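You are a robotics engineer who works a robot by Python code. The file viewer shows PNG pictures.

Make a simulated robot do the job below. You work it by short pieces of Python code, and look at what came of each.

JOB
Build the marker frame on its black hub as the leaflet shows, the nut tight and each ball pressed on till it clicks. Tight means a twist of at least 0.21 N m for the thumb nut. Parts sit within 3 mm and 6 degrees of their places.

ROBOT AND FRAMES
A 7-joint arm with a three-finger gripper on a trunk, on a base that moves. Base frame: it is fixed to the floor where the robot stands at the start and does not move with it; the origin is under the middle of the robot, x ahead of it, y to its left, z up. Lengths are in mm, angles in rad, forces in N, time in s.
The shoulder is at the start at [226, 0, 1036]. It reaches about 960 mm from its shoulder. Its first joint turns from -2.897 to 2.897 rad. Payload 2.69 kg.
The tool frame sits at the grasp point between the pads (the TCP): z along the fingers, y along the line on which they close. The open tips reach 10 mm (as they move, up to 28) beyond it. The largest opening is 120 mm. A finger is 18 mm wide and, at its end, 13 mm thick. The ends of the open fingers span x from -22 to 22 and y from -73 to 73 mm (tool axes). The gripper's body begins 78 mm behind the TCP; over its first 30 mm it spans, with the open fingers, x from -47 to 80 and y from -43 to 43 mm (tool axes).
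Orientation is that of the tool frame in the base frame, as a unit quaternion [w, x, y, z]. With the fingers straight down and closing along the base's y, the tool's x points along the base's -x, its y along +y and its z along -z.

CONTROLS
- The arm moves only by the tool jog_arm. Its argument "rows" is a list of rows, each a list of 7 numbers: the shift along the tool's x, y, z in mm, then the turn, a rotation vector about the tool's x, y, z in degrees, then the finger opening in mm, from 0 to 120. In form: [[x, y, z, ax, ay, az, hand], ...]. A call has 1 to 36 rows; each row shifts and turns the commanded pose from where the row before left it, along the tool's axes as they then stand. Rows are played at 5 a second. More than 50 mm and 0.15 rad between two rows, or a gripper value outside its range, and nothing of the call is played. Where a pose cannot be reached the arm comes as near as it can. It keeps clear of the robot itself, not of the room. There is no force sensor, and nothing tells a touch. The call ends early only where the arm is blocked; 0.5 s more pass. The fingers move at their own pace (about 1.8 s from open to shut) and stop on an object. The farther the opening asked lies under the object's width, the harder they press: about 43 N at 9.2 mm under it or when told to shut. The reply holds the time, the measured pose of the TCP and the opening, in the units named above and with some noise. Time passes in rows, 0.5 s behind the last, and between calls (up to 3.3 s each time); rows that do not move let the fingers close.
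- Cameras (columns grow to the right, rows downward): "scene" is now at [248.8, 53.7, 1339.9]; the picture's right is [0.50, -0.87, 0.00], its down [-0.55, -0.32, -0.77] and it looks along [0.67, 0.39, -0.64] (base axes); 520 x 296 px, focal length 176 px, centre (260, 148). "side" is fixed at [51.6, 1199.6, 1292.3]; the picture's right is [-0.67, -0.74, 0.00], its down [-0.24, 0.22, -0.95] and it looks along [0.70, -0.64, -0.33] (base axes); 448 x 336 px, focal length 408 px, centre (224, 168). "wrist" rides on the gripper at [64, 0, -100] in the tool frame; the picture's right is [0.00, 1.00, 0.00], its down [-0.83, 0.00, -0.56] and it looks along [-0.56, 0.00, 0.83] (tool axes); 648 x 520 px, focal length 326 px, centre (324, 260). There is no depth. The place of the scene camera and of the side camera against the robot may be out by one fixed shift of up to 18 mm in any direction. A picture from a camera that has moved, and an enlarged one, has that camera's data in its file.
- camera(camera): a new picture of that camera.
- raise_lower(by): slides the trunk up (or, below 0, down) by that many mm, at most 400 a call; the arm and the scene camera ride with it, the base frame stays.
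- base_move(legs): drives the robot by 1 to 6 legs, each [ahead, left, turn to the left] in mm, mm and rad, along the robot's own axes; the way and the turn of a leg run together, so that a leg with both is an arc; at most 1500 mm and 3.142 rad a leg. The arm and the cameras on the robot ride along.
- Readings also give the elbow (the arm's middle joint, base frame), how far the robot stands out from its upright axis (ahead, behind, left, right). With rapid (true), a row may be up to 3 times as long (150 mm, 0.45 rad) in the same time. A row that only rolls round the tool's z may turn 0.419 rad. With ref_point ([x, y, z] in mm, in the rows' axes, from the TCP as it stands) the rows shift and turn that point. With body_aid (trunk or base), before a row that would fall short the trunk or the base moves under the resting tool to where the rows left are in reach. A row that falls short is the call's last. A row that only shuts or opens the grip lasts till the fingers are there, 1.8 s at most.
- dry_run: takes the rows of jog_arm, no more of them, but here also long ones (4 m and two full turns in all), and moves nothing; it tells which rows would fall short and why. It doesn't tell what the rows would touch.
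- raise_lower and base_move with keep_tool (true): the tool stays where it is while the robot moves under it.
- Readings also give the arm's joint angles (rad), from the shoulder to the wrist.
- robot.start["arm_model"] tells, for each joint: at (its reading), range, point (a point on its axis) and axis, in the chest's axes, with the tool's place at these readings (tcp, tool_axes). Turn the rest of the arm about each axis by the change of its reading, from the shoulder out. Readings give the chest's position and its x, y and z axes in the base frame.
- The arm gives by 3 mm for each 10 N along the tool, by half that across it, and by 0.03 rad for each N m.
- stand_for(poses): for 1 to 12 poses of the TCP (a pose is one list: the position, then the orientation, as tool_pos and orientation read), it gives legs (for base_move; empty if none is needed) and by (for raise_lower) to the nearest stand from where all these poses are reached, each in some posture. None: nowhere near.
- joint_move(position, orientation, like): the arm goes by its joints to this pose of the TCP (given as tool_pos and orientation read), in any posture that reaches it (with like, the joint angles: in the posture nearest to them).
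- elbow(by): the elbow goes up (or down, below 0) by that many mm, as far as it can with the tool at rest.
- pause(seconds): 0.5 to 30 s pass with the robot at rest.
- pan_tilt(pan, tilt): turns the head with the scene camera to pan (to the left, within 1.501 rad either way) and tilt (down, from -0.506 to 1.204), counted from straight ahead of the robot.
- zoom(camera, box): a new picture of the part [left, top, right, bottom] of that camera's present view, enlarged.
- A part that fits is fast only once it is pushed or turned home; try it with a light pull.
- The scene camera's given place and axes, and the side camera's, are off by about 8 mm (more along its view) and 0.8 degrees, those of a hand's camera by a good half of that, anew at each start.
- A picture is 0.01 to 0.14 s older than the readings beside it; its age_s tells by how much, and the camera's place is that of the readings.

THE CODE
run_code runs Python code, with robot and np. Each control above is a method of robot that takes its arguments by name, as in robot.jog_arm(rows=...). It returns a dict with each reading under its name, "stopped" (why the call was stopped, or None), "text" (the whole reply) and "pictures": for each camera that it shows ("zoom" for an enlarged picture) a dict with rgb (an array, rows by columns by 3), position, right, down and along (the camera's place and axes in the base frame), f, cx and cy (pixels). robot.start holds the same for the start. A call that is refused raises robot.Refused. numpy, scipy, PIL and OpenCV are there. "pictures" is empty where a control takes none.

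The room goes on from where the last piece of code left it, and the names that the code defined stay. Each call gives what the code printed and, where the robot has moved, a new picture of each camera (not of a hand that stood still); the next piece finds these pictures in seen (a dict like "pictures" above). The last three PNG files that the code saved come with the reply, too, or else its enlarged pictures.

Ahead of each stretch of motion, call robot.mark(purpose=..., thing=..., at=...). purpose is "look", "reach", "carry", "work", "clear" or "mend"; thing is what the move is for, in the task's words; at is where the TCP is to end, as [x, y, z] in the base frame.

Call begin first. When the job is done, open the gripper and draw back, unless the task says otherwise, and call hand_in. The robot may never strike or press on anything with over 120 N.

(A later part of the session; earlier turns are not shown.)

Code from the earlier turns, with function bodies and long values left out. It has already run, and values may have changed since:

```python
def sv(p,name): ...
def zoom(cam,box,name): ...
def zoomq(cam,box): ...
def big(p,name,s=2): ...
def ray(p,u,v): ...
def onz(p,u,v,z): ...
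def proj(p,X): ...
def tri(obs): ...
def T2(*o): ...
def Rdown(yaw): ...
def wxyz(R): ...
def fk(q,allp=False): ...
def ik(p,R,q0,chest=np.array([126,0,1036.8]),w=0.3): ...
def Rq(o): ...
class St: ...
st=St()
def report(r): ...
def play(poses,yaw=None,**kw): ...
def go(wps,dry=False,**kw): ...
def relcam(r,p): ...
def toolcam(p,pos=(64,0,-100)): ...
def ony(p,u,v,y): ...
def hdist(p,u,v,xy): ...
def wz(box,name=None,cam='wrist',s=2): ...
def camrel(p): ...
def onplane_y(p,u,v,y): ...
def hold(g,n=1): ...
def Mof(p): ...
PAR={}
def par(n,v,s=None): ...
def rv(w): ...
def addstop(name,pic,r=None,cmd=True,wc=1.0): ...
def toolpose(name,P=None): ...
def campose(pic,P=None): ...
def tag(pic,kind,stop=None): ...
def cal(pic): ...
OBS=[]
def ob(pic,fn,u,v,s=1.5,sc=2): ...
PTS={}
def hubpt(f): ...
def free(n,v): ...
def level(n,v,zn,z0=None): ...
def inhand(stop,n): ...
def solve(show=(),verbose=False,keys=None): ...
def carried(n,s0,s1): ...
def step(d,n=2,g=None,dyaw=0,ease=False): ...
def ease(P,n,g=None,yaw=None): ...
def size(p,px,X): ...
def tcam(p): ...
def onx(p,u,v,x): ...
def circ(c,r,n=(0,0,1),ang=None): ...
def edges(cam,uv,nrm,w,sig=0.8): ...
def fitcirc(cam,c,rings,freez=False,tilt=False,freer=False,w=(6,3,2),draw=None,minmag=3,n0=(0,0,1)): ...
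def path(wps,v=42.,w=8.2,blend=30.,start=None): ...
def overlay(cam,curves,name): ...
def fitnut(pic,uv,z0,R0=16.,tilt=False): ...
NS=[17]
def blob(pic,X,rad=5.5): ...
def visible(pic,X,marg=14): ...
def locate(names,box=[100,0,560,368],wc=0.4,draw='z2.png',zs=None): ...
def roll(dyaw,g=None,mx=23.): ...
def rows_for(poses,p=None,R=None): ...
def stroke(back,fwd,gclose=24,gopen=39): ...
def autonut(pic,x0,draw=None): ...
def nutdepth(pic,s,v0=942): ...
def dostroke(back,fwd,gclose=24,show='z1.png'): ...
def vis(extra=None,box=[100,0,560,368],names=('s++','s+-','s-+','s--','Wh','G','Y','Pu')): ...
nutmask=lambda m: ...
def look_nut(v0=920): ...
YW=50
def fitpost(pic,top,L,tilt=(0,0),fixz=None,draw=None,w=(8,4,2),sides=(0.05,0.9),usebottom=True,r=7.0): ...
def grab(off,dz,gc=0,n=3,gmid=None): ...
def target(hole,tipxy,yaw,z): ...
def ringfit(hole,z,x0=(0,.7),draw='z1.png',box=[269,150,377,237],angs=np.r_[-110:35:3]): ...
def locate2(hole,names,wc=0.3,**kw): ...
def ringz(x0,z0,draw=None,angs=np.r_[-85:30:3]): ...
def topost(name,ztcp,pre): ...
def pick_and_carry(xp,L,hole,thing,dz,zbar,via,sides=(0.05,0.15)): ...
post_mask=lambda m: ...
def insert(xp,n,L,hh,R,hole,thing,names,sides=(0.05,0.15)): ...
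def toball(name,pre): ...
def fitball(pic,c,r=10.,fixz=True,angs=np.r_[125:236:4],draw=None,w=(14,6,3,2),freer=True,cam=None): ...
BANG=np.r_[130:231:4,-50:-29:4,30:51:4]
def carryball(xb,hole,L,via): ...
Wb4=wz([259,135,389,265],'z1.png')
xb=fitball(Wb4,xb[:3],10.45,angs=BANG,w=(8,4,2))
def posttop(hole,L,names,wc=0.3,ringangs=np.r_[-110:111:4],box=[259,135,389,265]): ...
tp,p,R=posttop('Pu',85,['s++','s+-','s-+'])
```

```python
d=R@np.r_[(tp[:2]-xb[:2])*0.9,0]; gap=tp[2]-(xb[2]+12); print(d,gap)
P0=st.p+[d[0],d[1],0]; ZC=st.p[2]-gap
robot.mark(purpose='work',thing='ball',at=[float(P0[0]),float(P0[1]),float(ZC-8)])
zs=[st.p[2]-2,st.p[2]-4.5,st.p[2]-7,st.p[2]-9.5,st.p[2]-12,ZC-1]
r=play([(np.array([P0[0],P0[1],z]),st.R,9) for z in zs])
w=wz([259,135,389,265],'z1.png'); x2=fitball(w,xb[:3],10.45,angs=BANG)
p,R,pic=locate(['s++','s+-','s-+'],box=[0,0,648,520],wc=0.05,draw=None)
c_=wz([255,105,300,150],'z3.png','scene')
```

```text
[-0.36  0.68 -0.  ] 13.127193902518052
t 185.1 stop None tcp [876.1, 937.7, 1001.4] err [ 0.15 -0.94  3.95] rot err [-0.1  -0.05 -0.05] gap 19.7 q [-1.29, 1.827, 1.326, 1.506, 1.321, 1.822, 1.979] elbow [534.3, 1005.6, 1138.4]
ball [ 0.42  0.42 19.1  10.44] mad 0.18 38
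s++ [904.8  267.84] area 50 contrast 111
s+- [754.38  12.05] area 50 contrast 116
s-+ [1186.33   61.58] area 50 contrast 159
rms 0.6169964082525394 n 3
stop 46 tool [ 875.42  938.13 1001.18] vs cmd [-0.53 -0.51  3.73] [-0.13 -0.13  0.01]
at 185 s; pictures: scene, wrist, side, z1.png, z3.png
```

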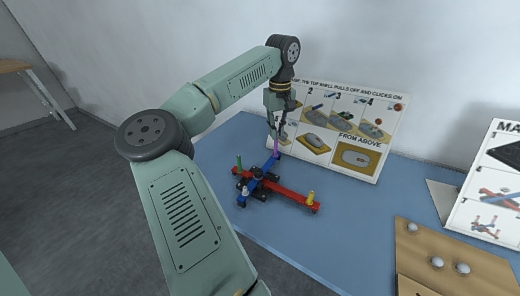

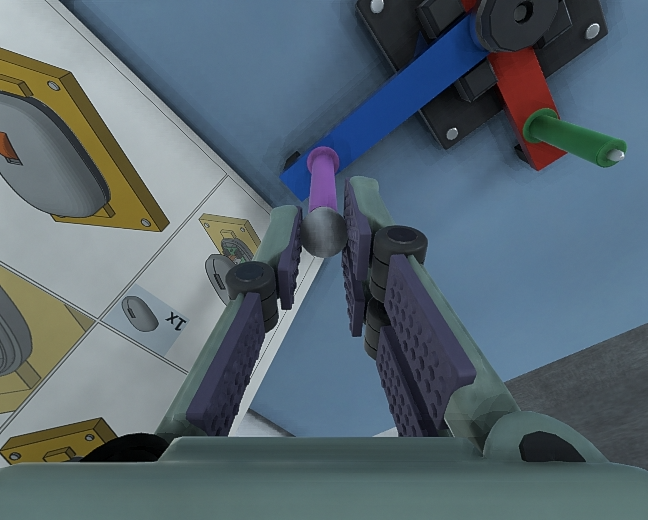

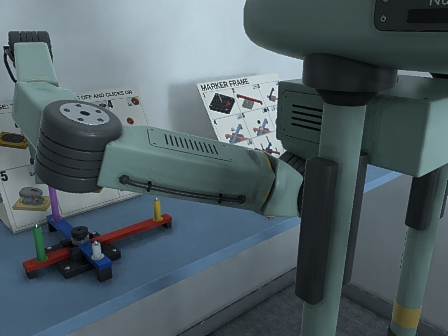

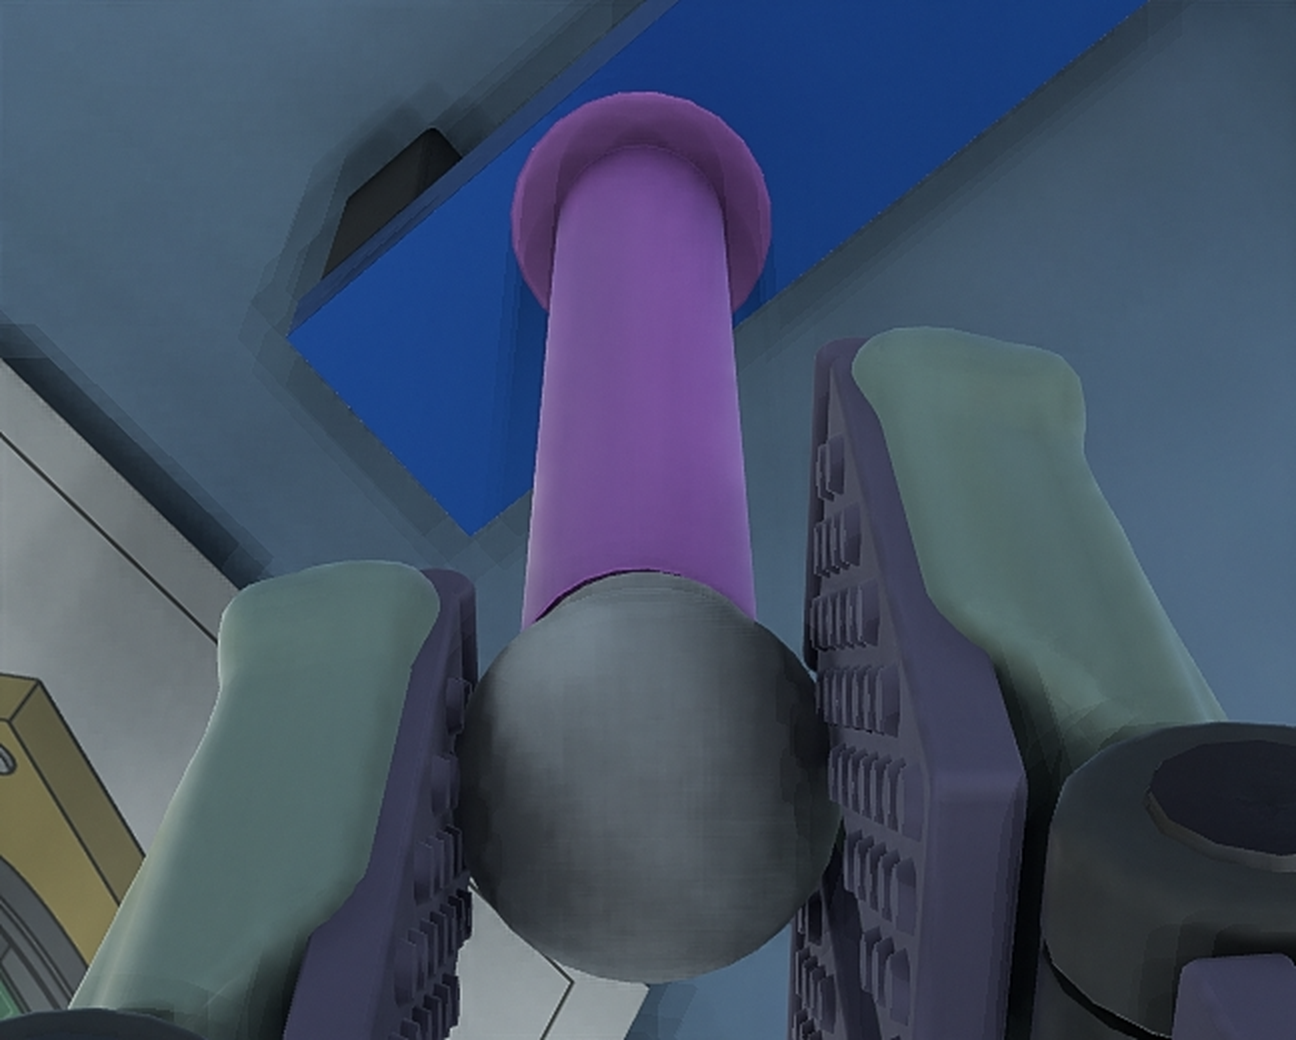

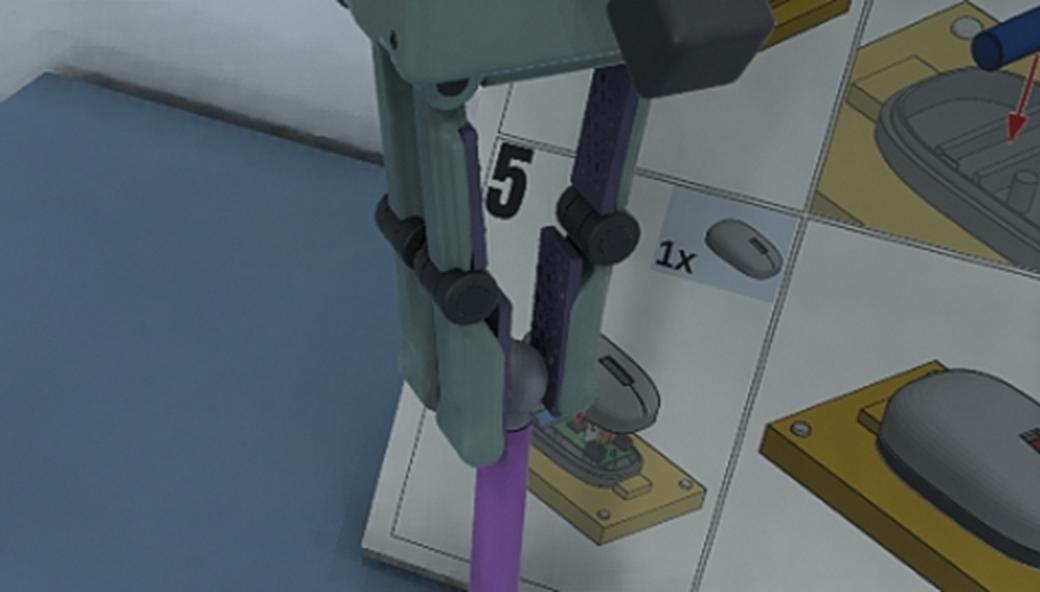

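```python
d=st.R.apply([0,-0.4,0]); P0=st.p+d
robot.mark(purpose='work',thing='ball',at=[float(P0[0]),float(P0[1]),float(ZC-8.5)])
r=play([(np.array([P0[0],P0[1],z]),st.R,9) for z in [ZC-3,ZC-5,ZC-7,ZC-8.5]])
w=wz([259,135,389,265],'z1.png'); x2=fitball(w,xb[:3],10.45,angs=BANG,fixz=True)
p,R,pic=locate(['s++','s+-','s-+'],box=[0,0,648,520],wc=0.02,draw=None)
c_=wz([255,105,300,150],'z3.png','scene')
```

```text
t 186.0 stop None tcp [876.0, 938.6, 1000.0] err [-0.26  0.22 10.05] rot err [ 0.1  -0.21 -0.05] gap 19.7 q [-1.29, 1.826, 1.328, 1.51, 1.325, 1.819, 1.976] elbow [532.6, 1005.4, 1136.7]
ball [ 0.42  0.41 19.1  10.45] mad 0.17 38
s++ [906.74 268.54] area 48 contrast 112
s+- [755.79  11.97] area 49 contrast 115
s-+ [1190.56   61.56] area 50 contrast 161
rms 0.7483525641686689 n 3
stop 47 tool [875.32 937.78 999.82] vs cmd [-0.94 -0.6   9.87] [-0.01 -0.24  0.02]
at 186 s; pictures: scene, wrist, side, z1.png, z3.png
```

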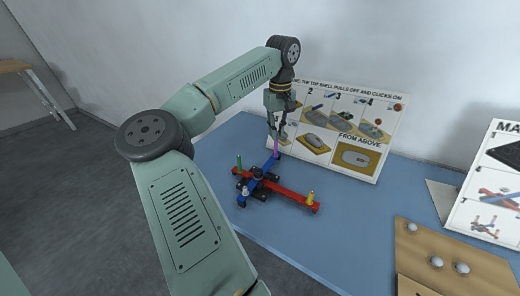

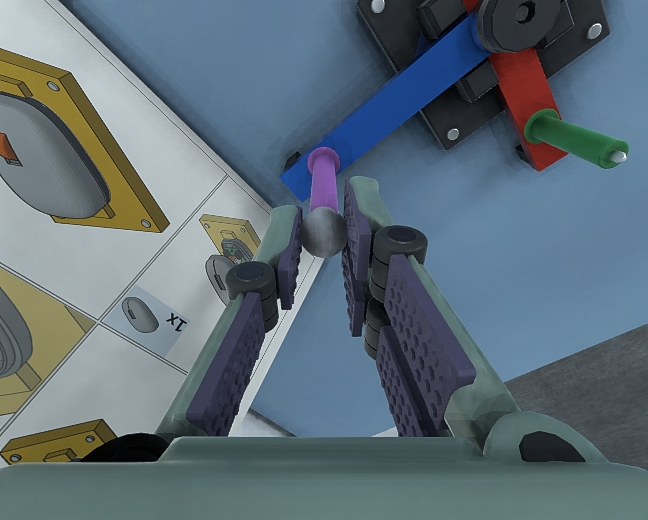

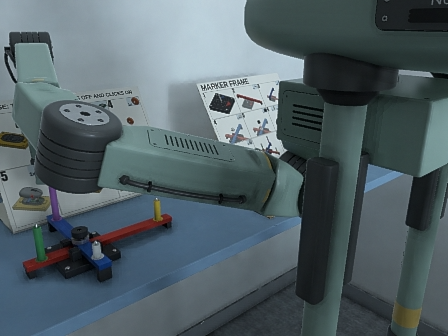

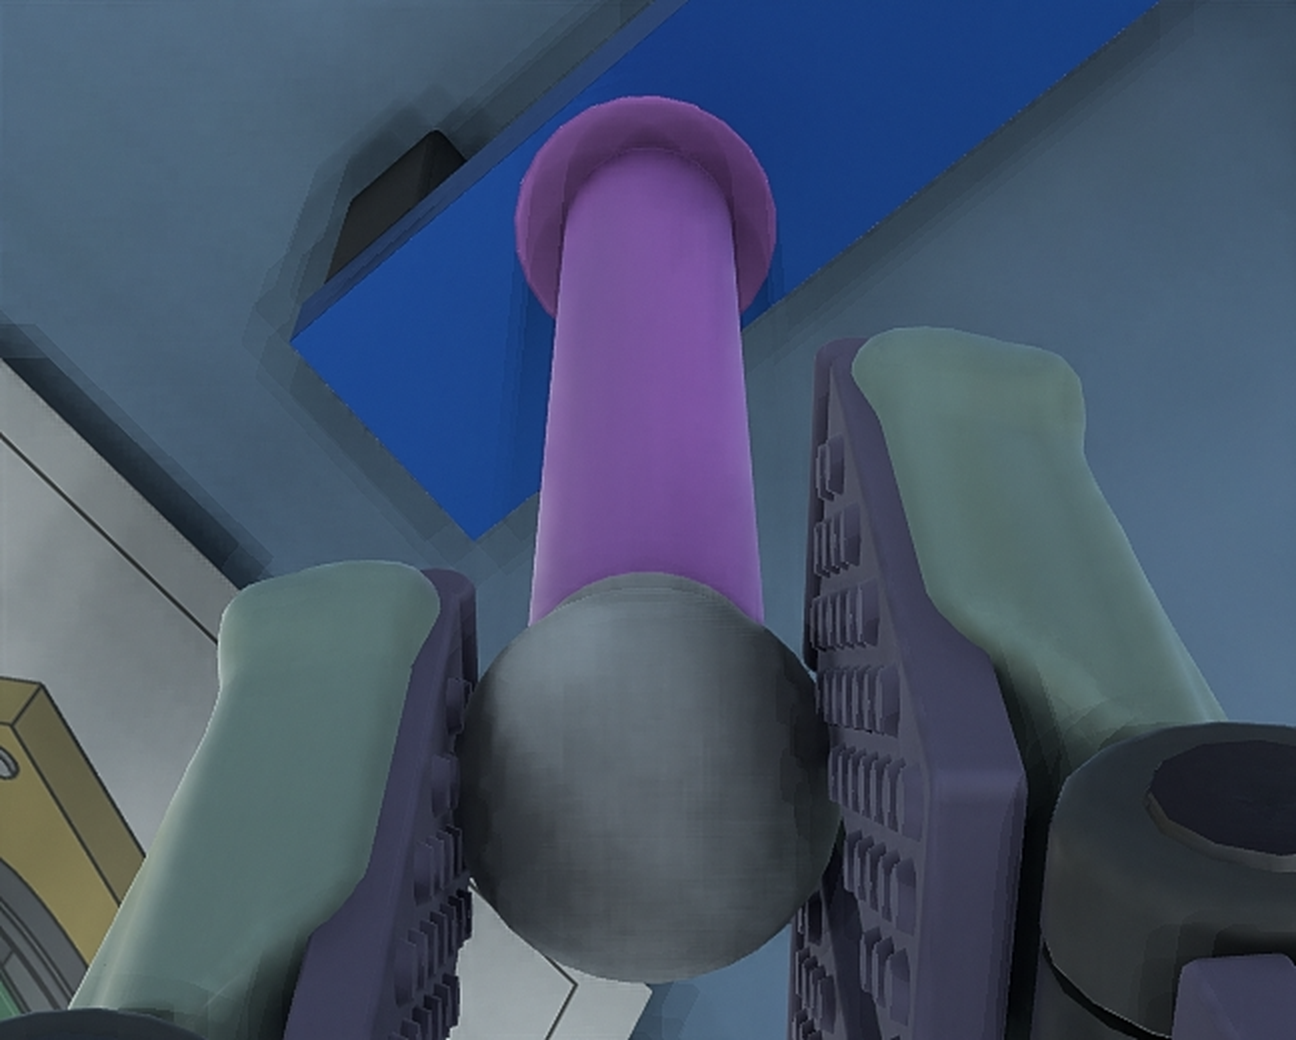

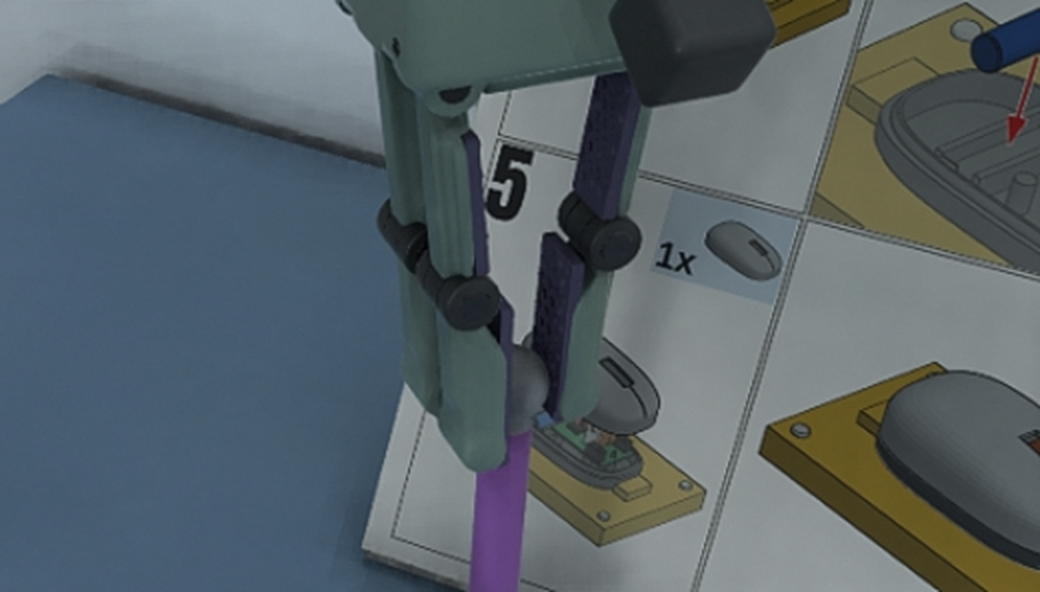

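```python
P0=st.p.copy()
robot.mark(purpose='work',thing='ball',at=[float(P0[0]),float(P0[1]),float(ZC+3)])
r=play([(np.array([P0[0],P0[1],z]),st.R,9) for z in [ZC-4,ZC,ZC+3]])
w=wz([259,135,389,265],'z1.png'); x2=fitball(w,xb[:3],10.45,angs=BANG,fixz=True)
p,R,pic=locate(['s++','s+-','s-+'],box=[0,0,648,520],wc=0.02,draw=None)
c_=wz([255,120,300,165],'z3.png','scene')
s_=wz([30,170,90,235],'z2.png','side')
```

```text
t 187.0 stop None tcp [876.1, 939.3, 1005.0] err [-0.16  0.92  3.55] rot err [ 0.   0.  -0.1] gap 19.7 q [-1.286, 1.833, 1.323, 1.499, 1.316, 1.829, 1.981] elbow [537.4, 1003.5, 1140.2]
ball [ 0.42  0.41 19.1  10.44] mad 0.14 38
s++ [901.3  266.78] area 49 contrast 99
s+- [752.75  13.21] area 53 contrast 128
s-+ [1177.87   63.35] area 48 contrast 159
rms 0.38293727414752166 n 3
stop 48 tool [ 875.54  938.13 1004.38] vs cmd [-0.72 -0.25  2.93] [-0.14 -0.02  0.03]
at 187 s; pictures: scene, wrist, side, z1.png, z3.png, z2.png
```

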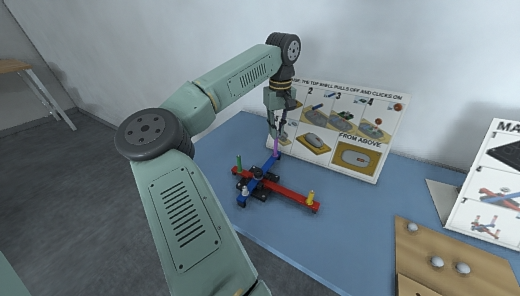

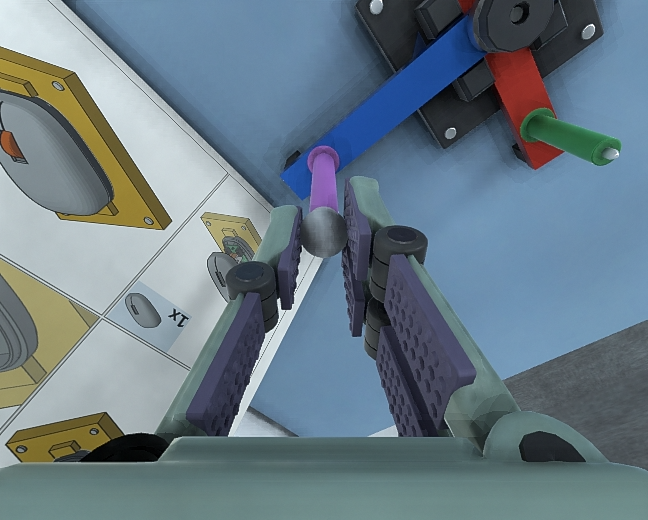

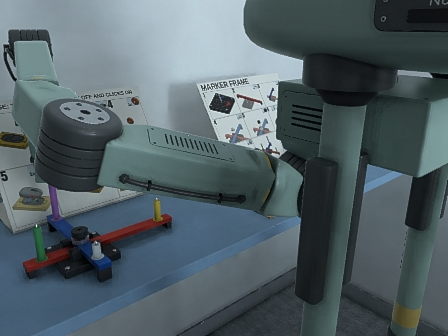

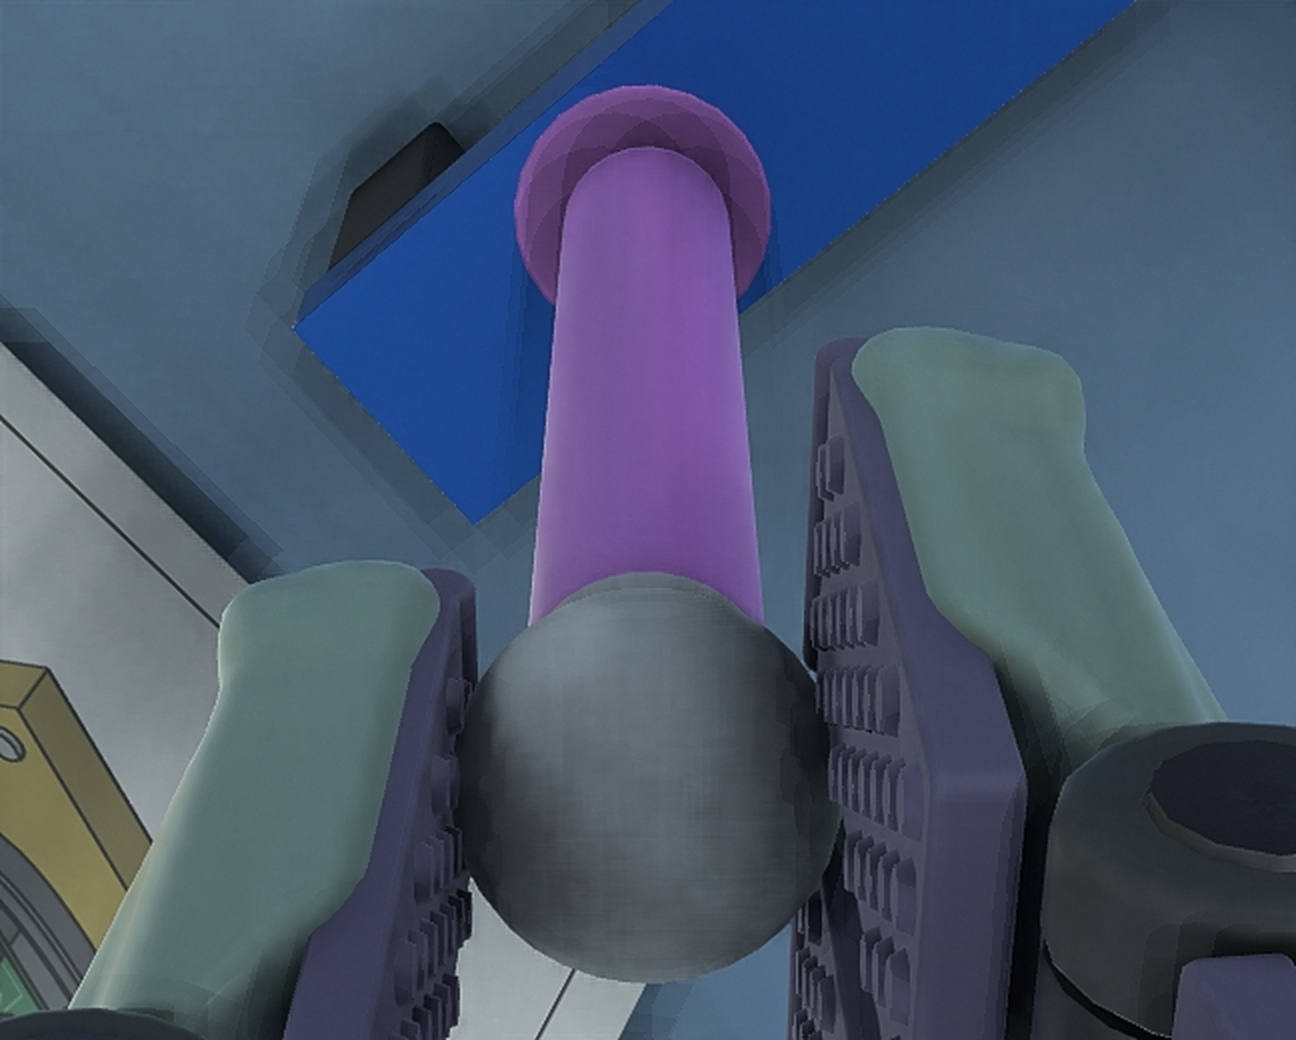

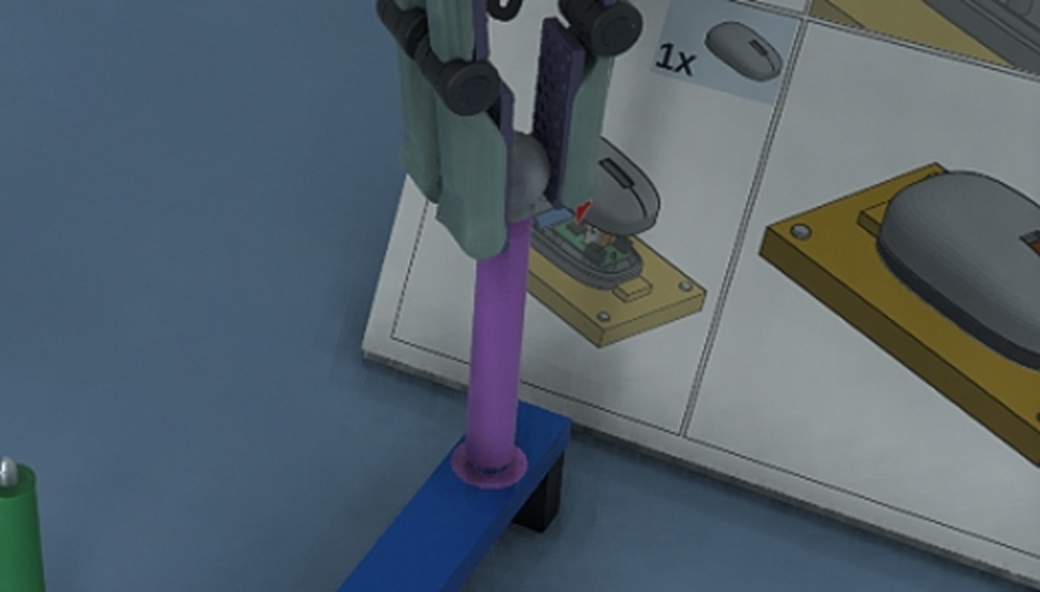

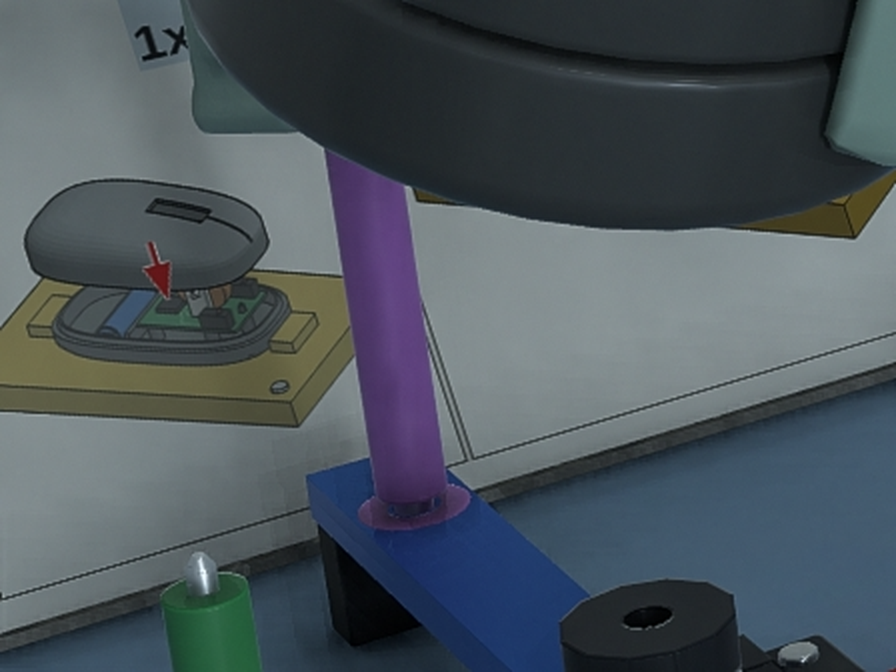

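```python
P0=st.p.copy()
robot.mark(purpose='work',thing='ball',at=[float(P0[0]),float(P0[1]),float(ZC-3.5)])
r=play([(np.array([P0[0],P0[1],z]),st.R,9) for z in [ZC,ZC-2,ZC-3.5]])
s_=wz([30,170,90,235],'z2.png','side')
```

```text
t 187.8 stop None tcp [876.5, 938.6, 1001.0] err [0.24 0.22 6.05] rot err [-0.06 -0.15 -0.1 ] gap 19.7 q [-1.288, 1.826, 1.328, 1.508, 1.323, 1.82, 1.977] elbow [534.3, 1005.7, 1137.5]
at 188 s; pictures: scene, wrist, side, z2.png
```

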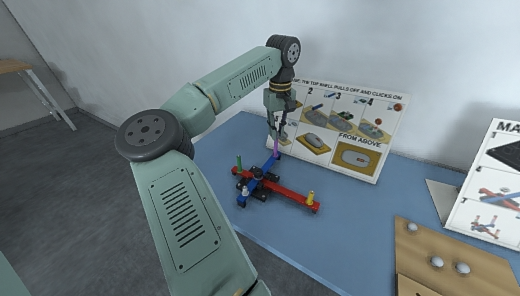

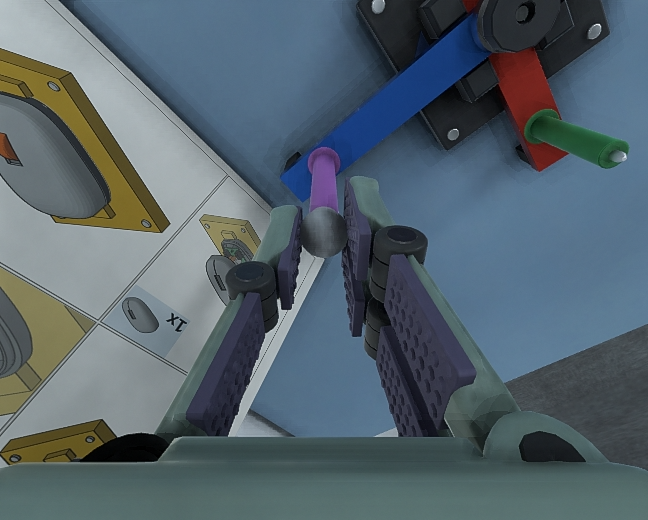

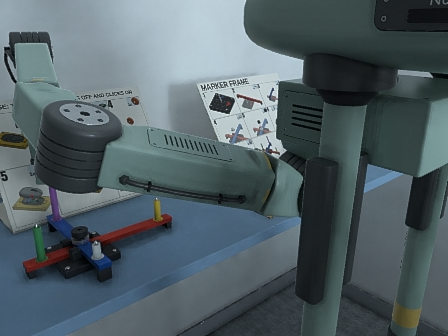

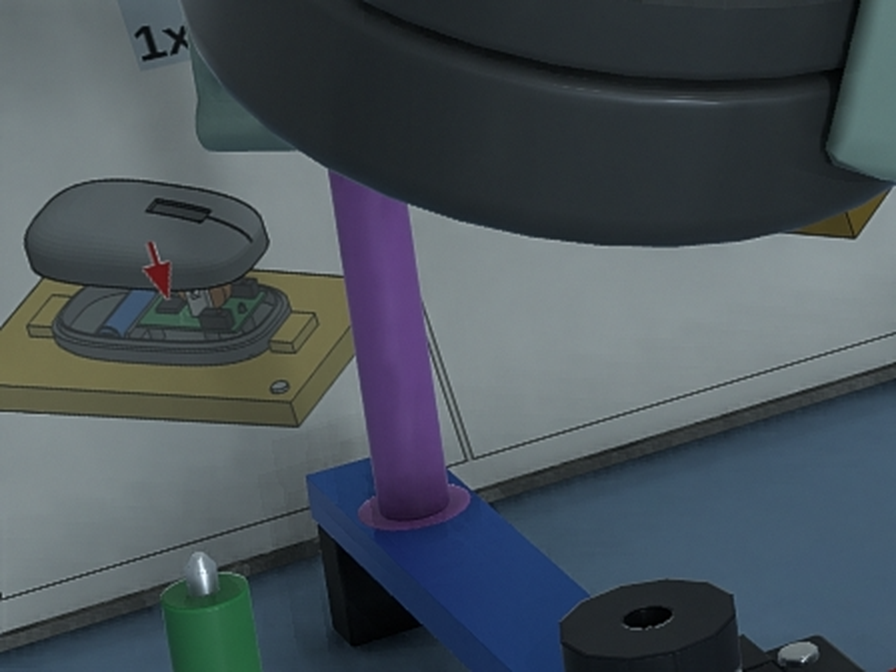

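```python
def leave(nextball,zclear,via,up=2.5):
    P=st.p.copy()
    robot.mark(purpose='clear',thing='ball',at=[float(P[0]),float(P[1]),float(P[2]+up)])
    play([(P+[0,0,up],st.R,34),(P+[0,0,up],st.R,34)])
    wp=toball(nextball,[([P[0],P[1],P[2]+22],YW,34,16),([P[0],P[1],zclear],YW,34,30)]+via)
    t=robot.dry_run(rows=rows_for(path(wp)[0]))['text']; assert 'every row' in t,t
    robot.mark(purpose='reach',thing='ball',at=list(map(float,wp[-1][0]))); return go(wp)
wp=toball('B1',[([st.p[0],st.p[1],st.p[2]+22],YW,34,16),([st.p[0],st.p[1],1042],YW,34,30),([862,860,1042],YW,34),([825,560,975],YW,34)])
for q in path(wp)[0]: print(np.round(q[0],1))
r=leave('B1',1042,[([862,860,1042],YW,34),([825,560,975],YW,34)])
w=wz([269,185,377,272],'z1.png'); x=fitball(w,[0,0,25],10.45,angs=np.r_[55:306:4],w=(25,8,3,2),draw='z1.png')
s_=wz([10,150,190,285],'z2.png','side')
```

```text
[ 876.3  938.4 1002.8]
[ 876.2  938.  1020.6]
[ 873.6  924.  1036.9]
[ 867.5  889.9 1041.8]
[ 861.   849.  1038.3]
[ 855.6  808.4 1030.5]
[ 850.6  767.9 1021.4]
[ 845.6  727.3 1012.4]
[ 840.6  686.8 1003.3]
[835.6 646.3 994.3]
[830.6 605.7 985.2]
[826.1 565.9 974.2]
[822.6 528.6 958.2]
[821.  506.4 936.8]
[820.6 501.8 915.6]
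[820.6 501.8 902.5]
[820.6 501.8 895.3]
[820.6 501.8 889.5]
[820.6 501.8 887. ]
t 188.5 stop None tcp [876.3, 940.1, 998.9] err [0.04 1.72 1.45] rot err [-0.1  -0.05  0.05] gap 34.1 q [-1.29, 1.826, 1.328, 1.511, 1.323, 1.819, 1.976] elbow [534.1, 1005.2, 1138.9]
t 192.5 stop None tcp [820.5, 501.7, 889.2] err [-0.12 -0.08  2.2 ] rot err [-0.06 -0.15 -0.1 ] gap 34.1 q [-0.599, 1.85, 1.529, 1.944, 1.297, 1.506, 0.916] elbow [709.6, 847.6, 1136.8]
ball [-0.54 -0.56 25.   10.51] mad 0.19 63
at 193 s; pictures: scene, wrist, side, z1.png, z2.png
```

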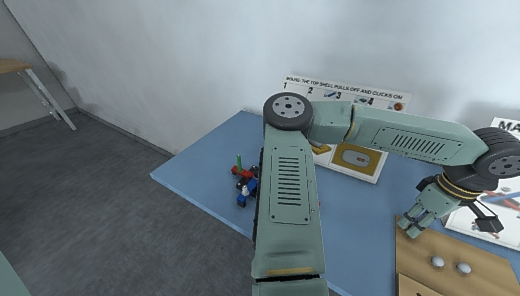

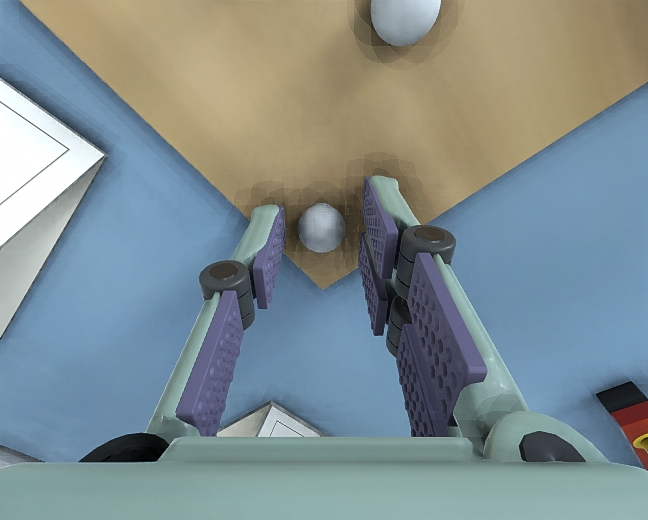

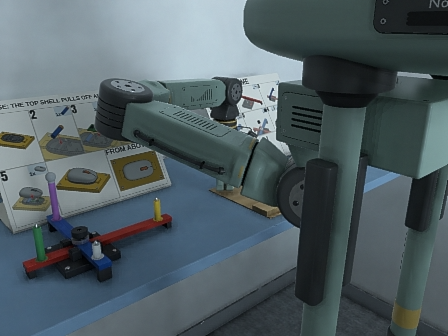

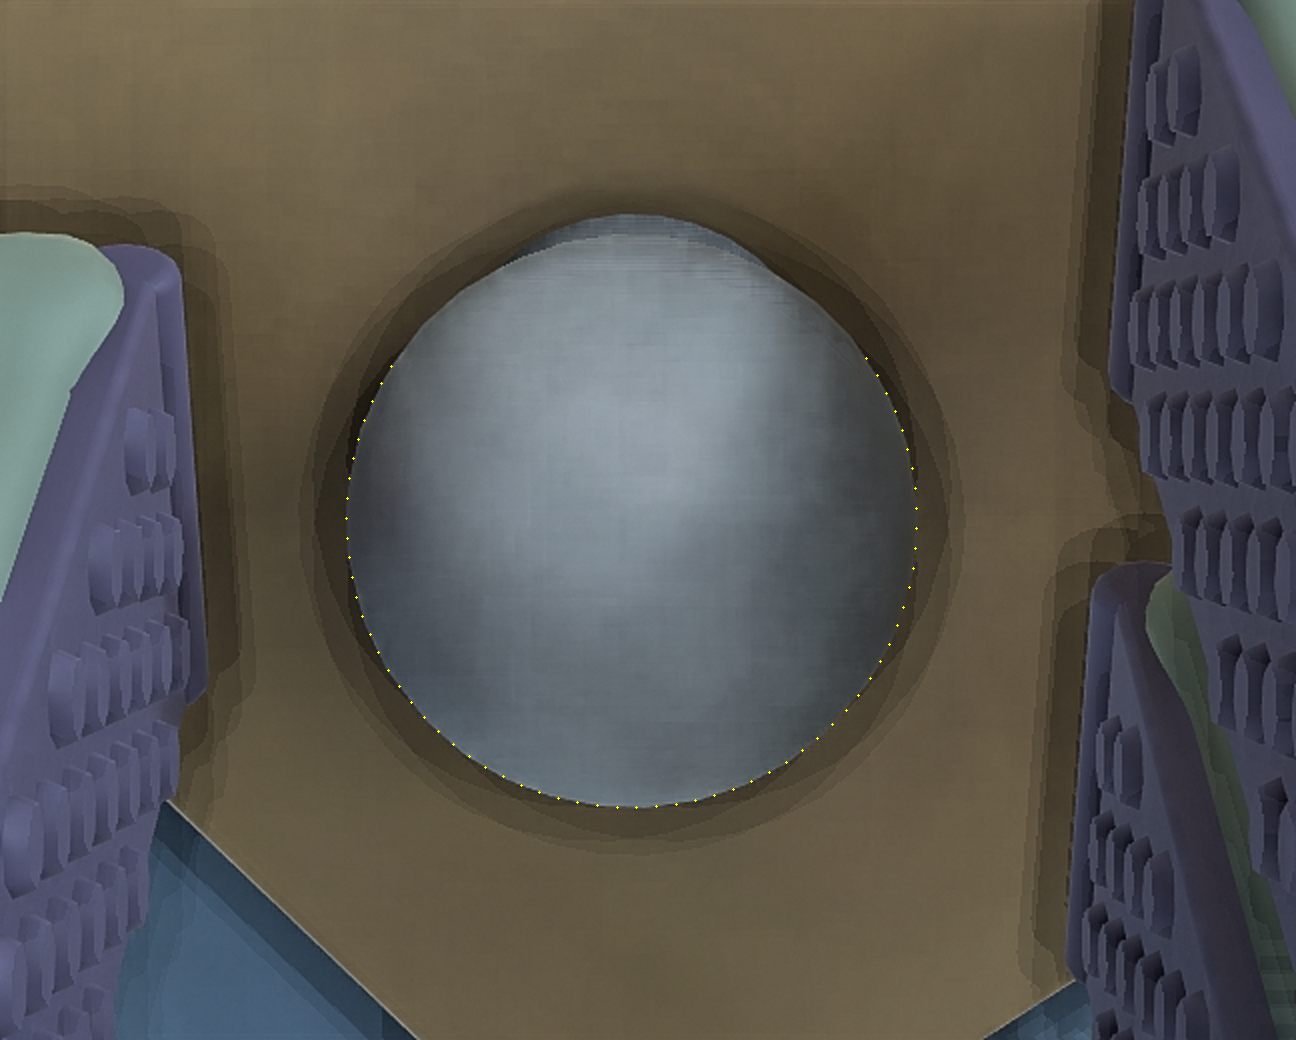

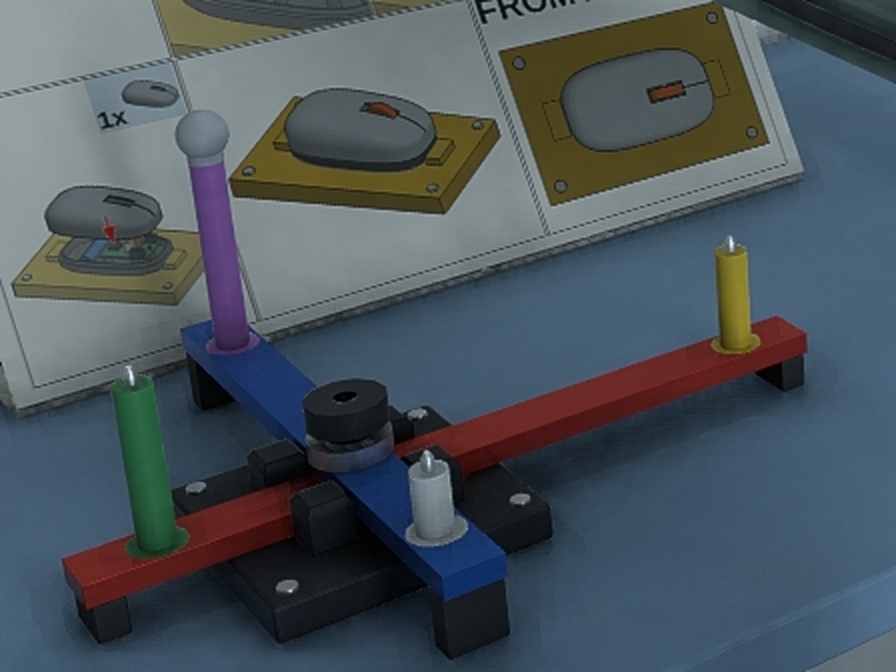

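```python
robot.mark(purpose='reach',thing='ball',at=[float(st.p[0]),float(st.p[1]),float(st.p[2]-5.5)])
r=grab((x[0],(x[1]-0.4)*0.75),5.5,9,n=2,gmid=28)
w=wz([269,185,377,272],'z1.png'); xb=fitball(w,[0,0.4,19.1],10.45,angs=BANG,draw='z1.png')
```

```text
t 194.3 stop None tcp [821.6, 501.5, 882.6] err [ 0.09 -0.23  1.1 ] rot err [-0.06 -0.15 -0.1 ] gap 19.7 q [-0.595, 1.843, 1.539, 1.944, 1.307, 1.501, 0.915] elbow [711.3, 844.7, 1134.0]
ball [-0.46  0.45 19.1  10.46] mad 0.22 38
at 194 s; pictures: scene, wrist, side, z1.png
```

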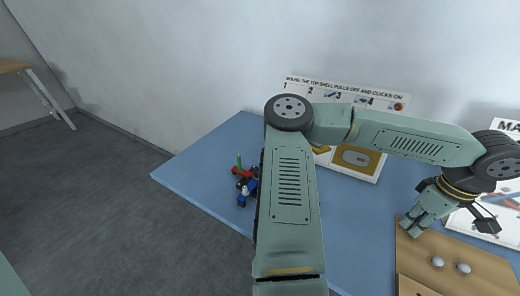

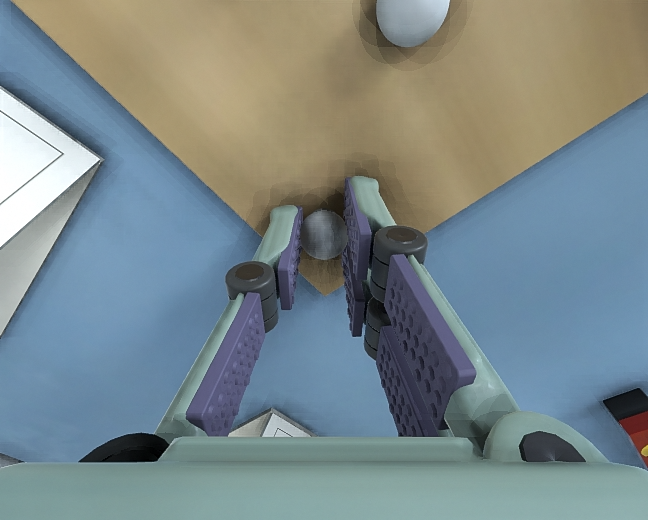

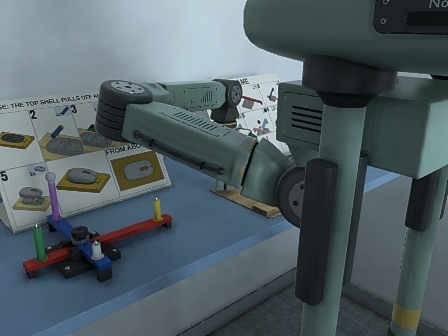

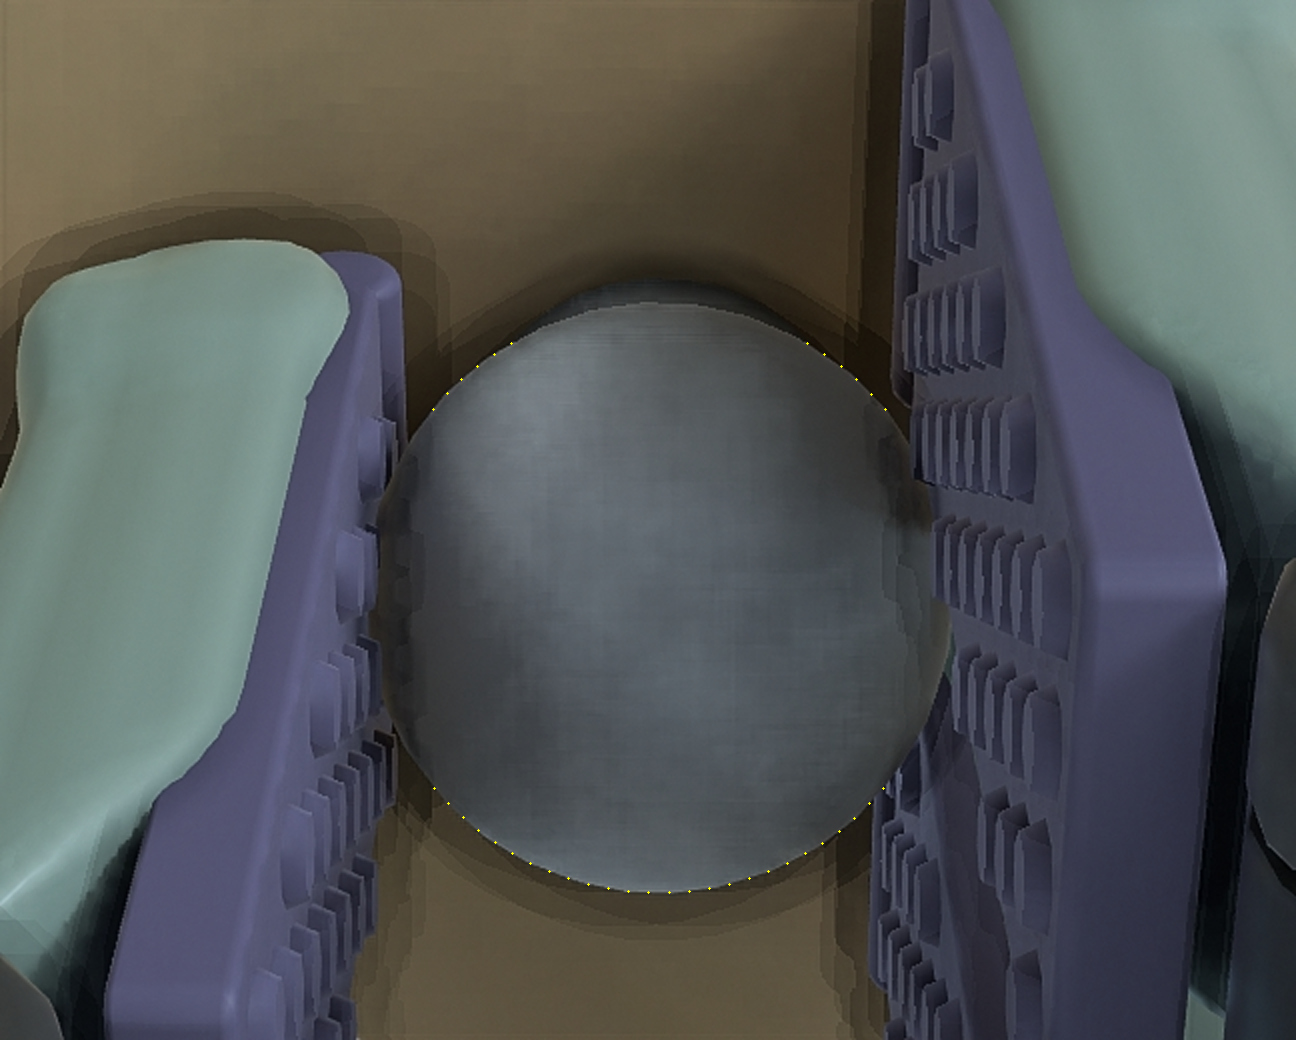

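```python
xb=fitball(w,[0,0.4,18.8],10.45,angs=BANG)
r=carryball(xb,'G',65,[([812,570,985],YW,9),([760,950,1014],YW,9)])
w=wz([269,185,377,272]); xb=fitball(w,xb[:3],10.45,angs=BANG)
tp,p,R=posttop('G',65,['s++','s+-','s-+']); print(tp,xb)
```

```text
ball [-0.29  0.45 18.8  10.44] mad 0.22 38
t 198.7 stop None tcp [751.8, 1014.0, 982.9] err [0.38 0.97 1.51] rot err [-0.06 -0.15 -0.1 ] gap 19.7 q [-1.686, 1.82, 1.306, 1.759, 1.271, 1.775, 2.122] elbow [401.8, 1034.4, 1135.0]
ball [-0.31  0.45 18.8  10.43] mad 0.25 38
s++ [488.98 347.9 ] area 47 contrast 140
s+- [246.99 102.28] area 54 contrast 154
s-+ [704.22 151.97] area 50 contrast 151
rms 0.30167078572658385 n 3
stop 49 tool [ 751.23 1013.55  982.12] vs cmd [-0.19  0.52  0.73] [-0.06 -0.09  0.  ]
fit c [ -0.27  -0.06 107.53] tilt deg [0. 0.] scale 1.000 mad 0.21 n 56
rms 0.4175760852283071 n 4
vs cmd [-0.34  0.52  0.68] top by model [-0.11 -0.06 42.48]
fit c [-0.14 -0.57 42.63] tilt deg [0. 0.] scale 1.000 mad 0.23 n 43
[-0.14 -0.57 42.48] [-0.31  0.45 18.8  10.43]
at 199 s; pictures: scene, wrist, side, z1.png
```

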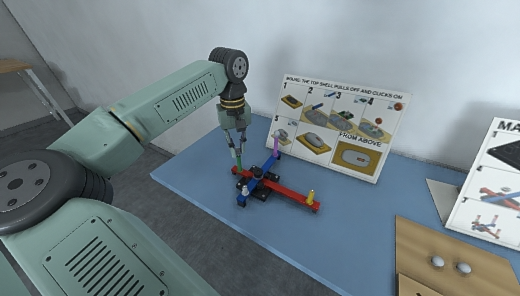

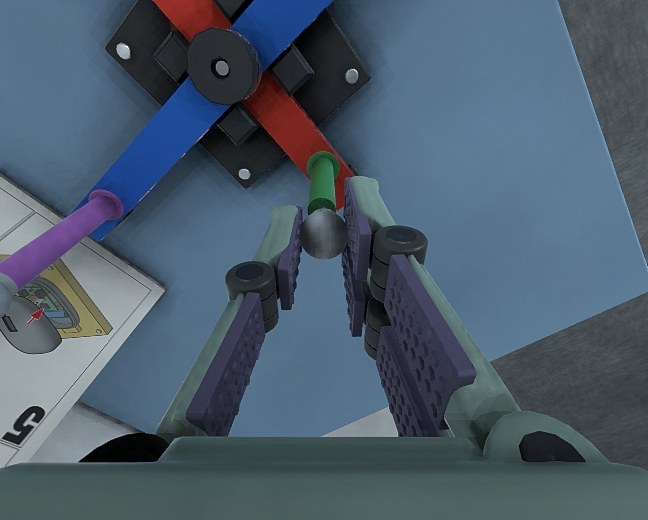

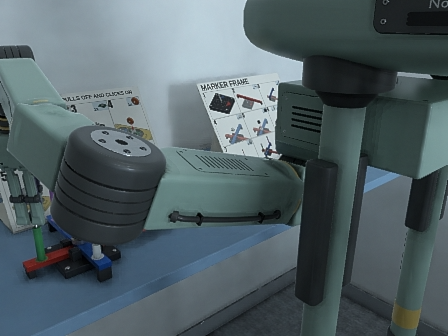

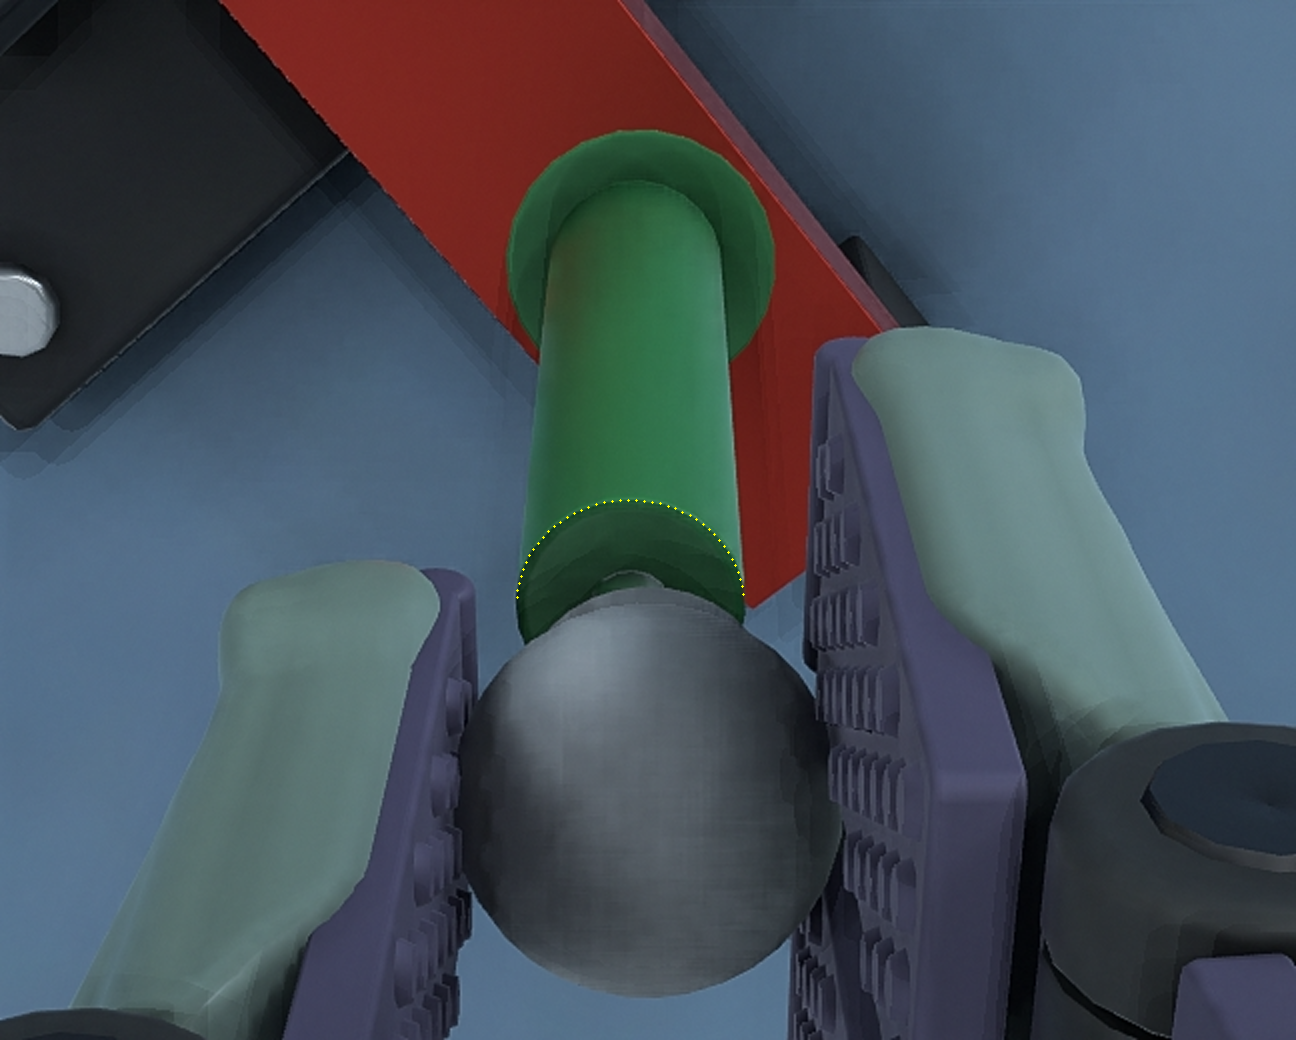

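```python
def pressball(k=0.7,over=9.5):
    global ZC
    d=R@np.r_[(tp[:2]-xb[:2])*k,0]; gap=tp[2]-(xb[2]+12); print(d,gap)
    P0=st.p+[d[0],d[1],0]; ZC=st.p[2]-gap
    robot.mark(purpose='work',thing='ball',at=[float(P0[0]),float(P0[1]),float(ZC-over)])
    zs=np.r_[np.linspace(st.p[2]-1.5,ZC,5),np.linspace(ZC,ZC-over,5)[1:]]
    return play([(np.array([P0[0],P0[1],z]),st.R,9) for z in zs])
r=pressball(0.7,9.5)
w=wz([259,135,389,265],'z1.png'); x2=fitball(w,xb[:3],10.45,angs=BANG)
p,R,pic=locate(['s++','s+-','s-+'],box=[0,0,648,520],wc=0.02,draw=None)
s_=wz([10,200,75,275],'z2.png','side')
```

```text
[ 0.47 -0.55  0.  ] 11.684602575109377
t 201.0 stop None tcp [752.0, 1011.3, 970.7] err [ 0.11 -1.17 10.5 ] rot err [ 0.25 -0.26 -0.1 ] gap 19.7 q [-1.688, 1.805, 1.323, 1.782, 1.292, 1.756, 2.11] elbow [400.3, 1032.6, 1126.8]
ball [-0.31  0.47 18.8  10.43] mad 0.17 38
s++ [485.9  361.04] area 47 contrast 126
s+- [229.37 104.78] area 57 contrast 147
s-+ [712.51 157.29] area 52 contrast 137
rms 0.1987425326773125 n 3
stop 50 tool [ 751.7  1011.64  970.25] vs cmd [-0.19 -0.83 10.05] [ 0.29 -0.29  0.04]
at 201 s; pictures: scene, wrist, side, z1.png, z2.png
```

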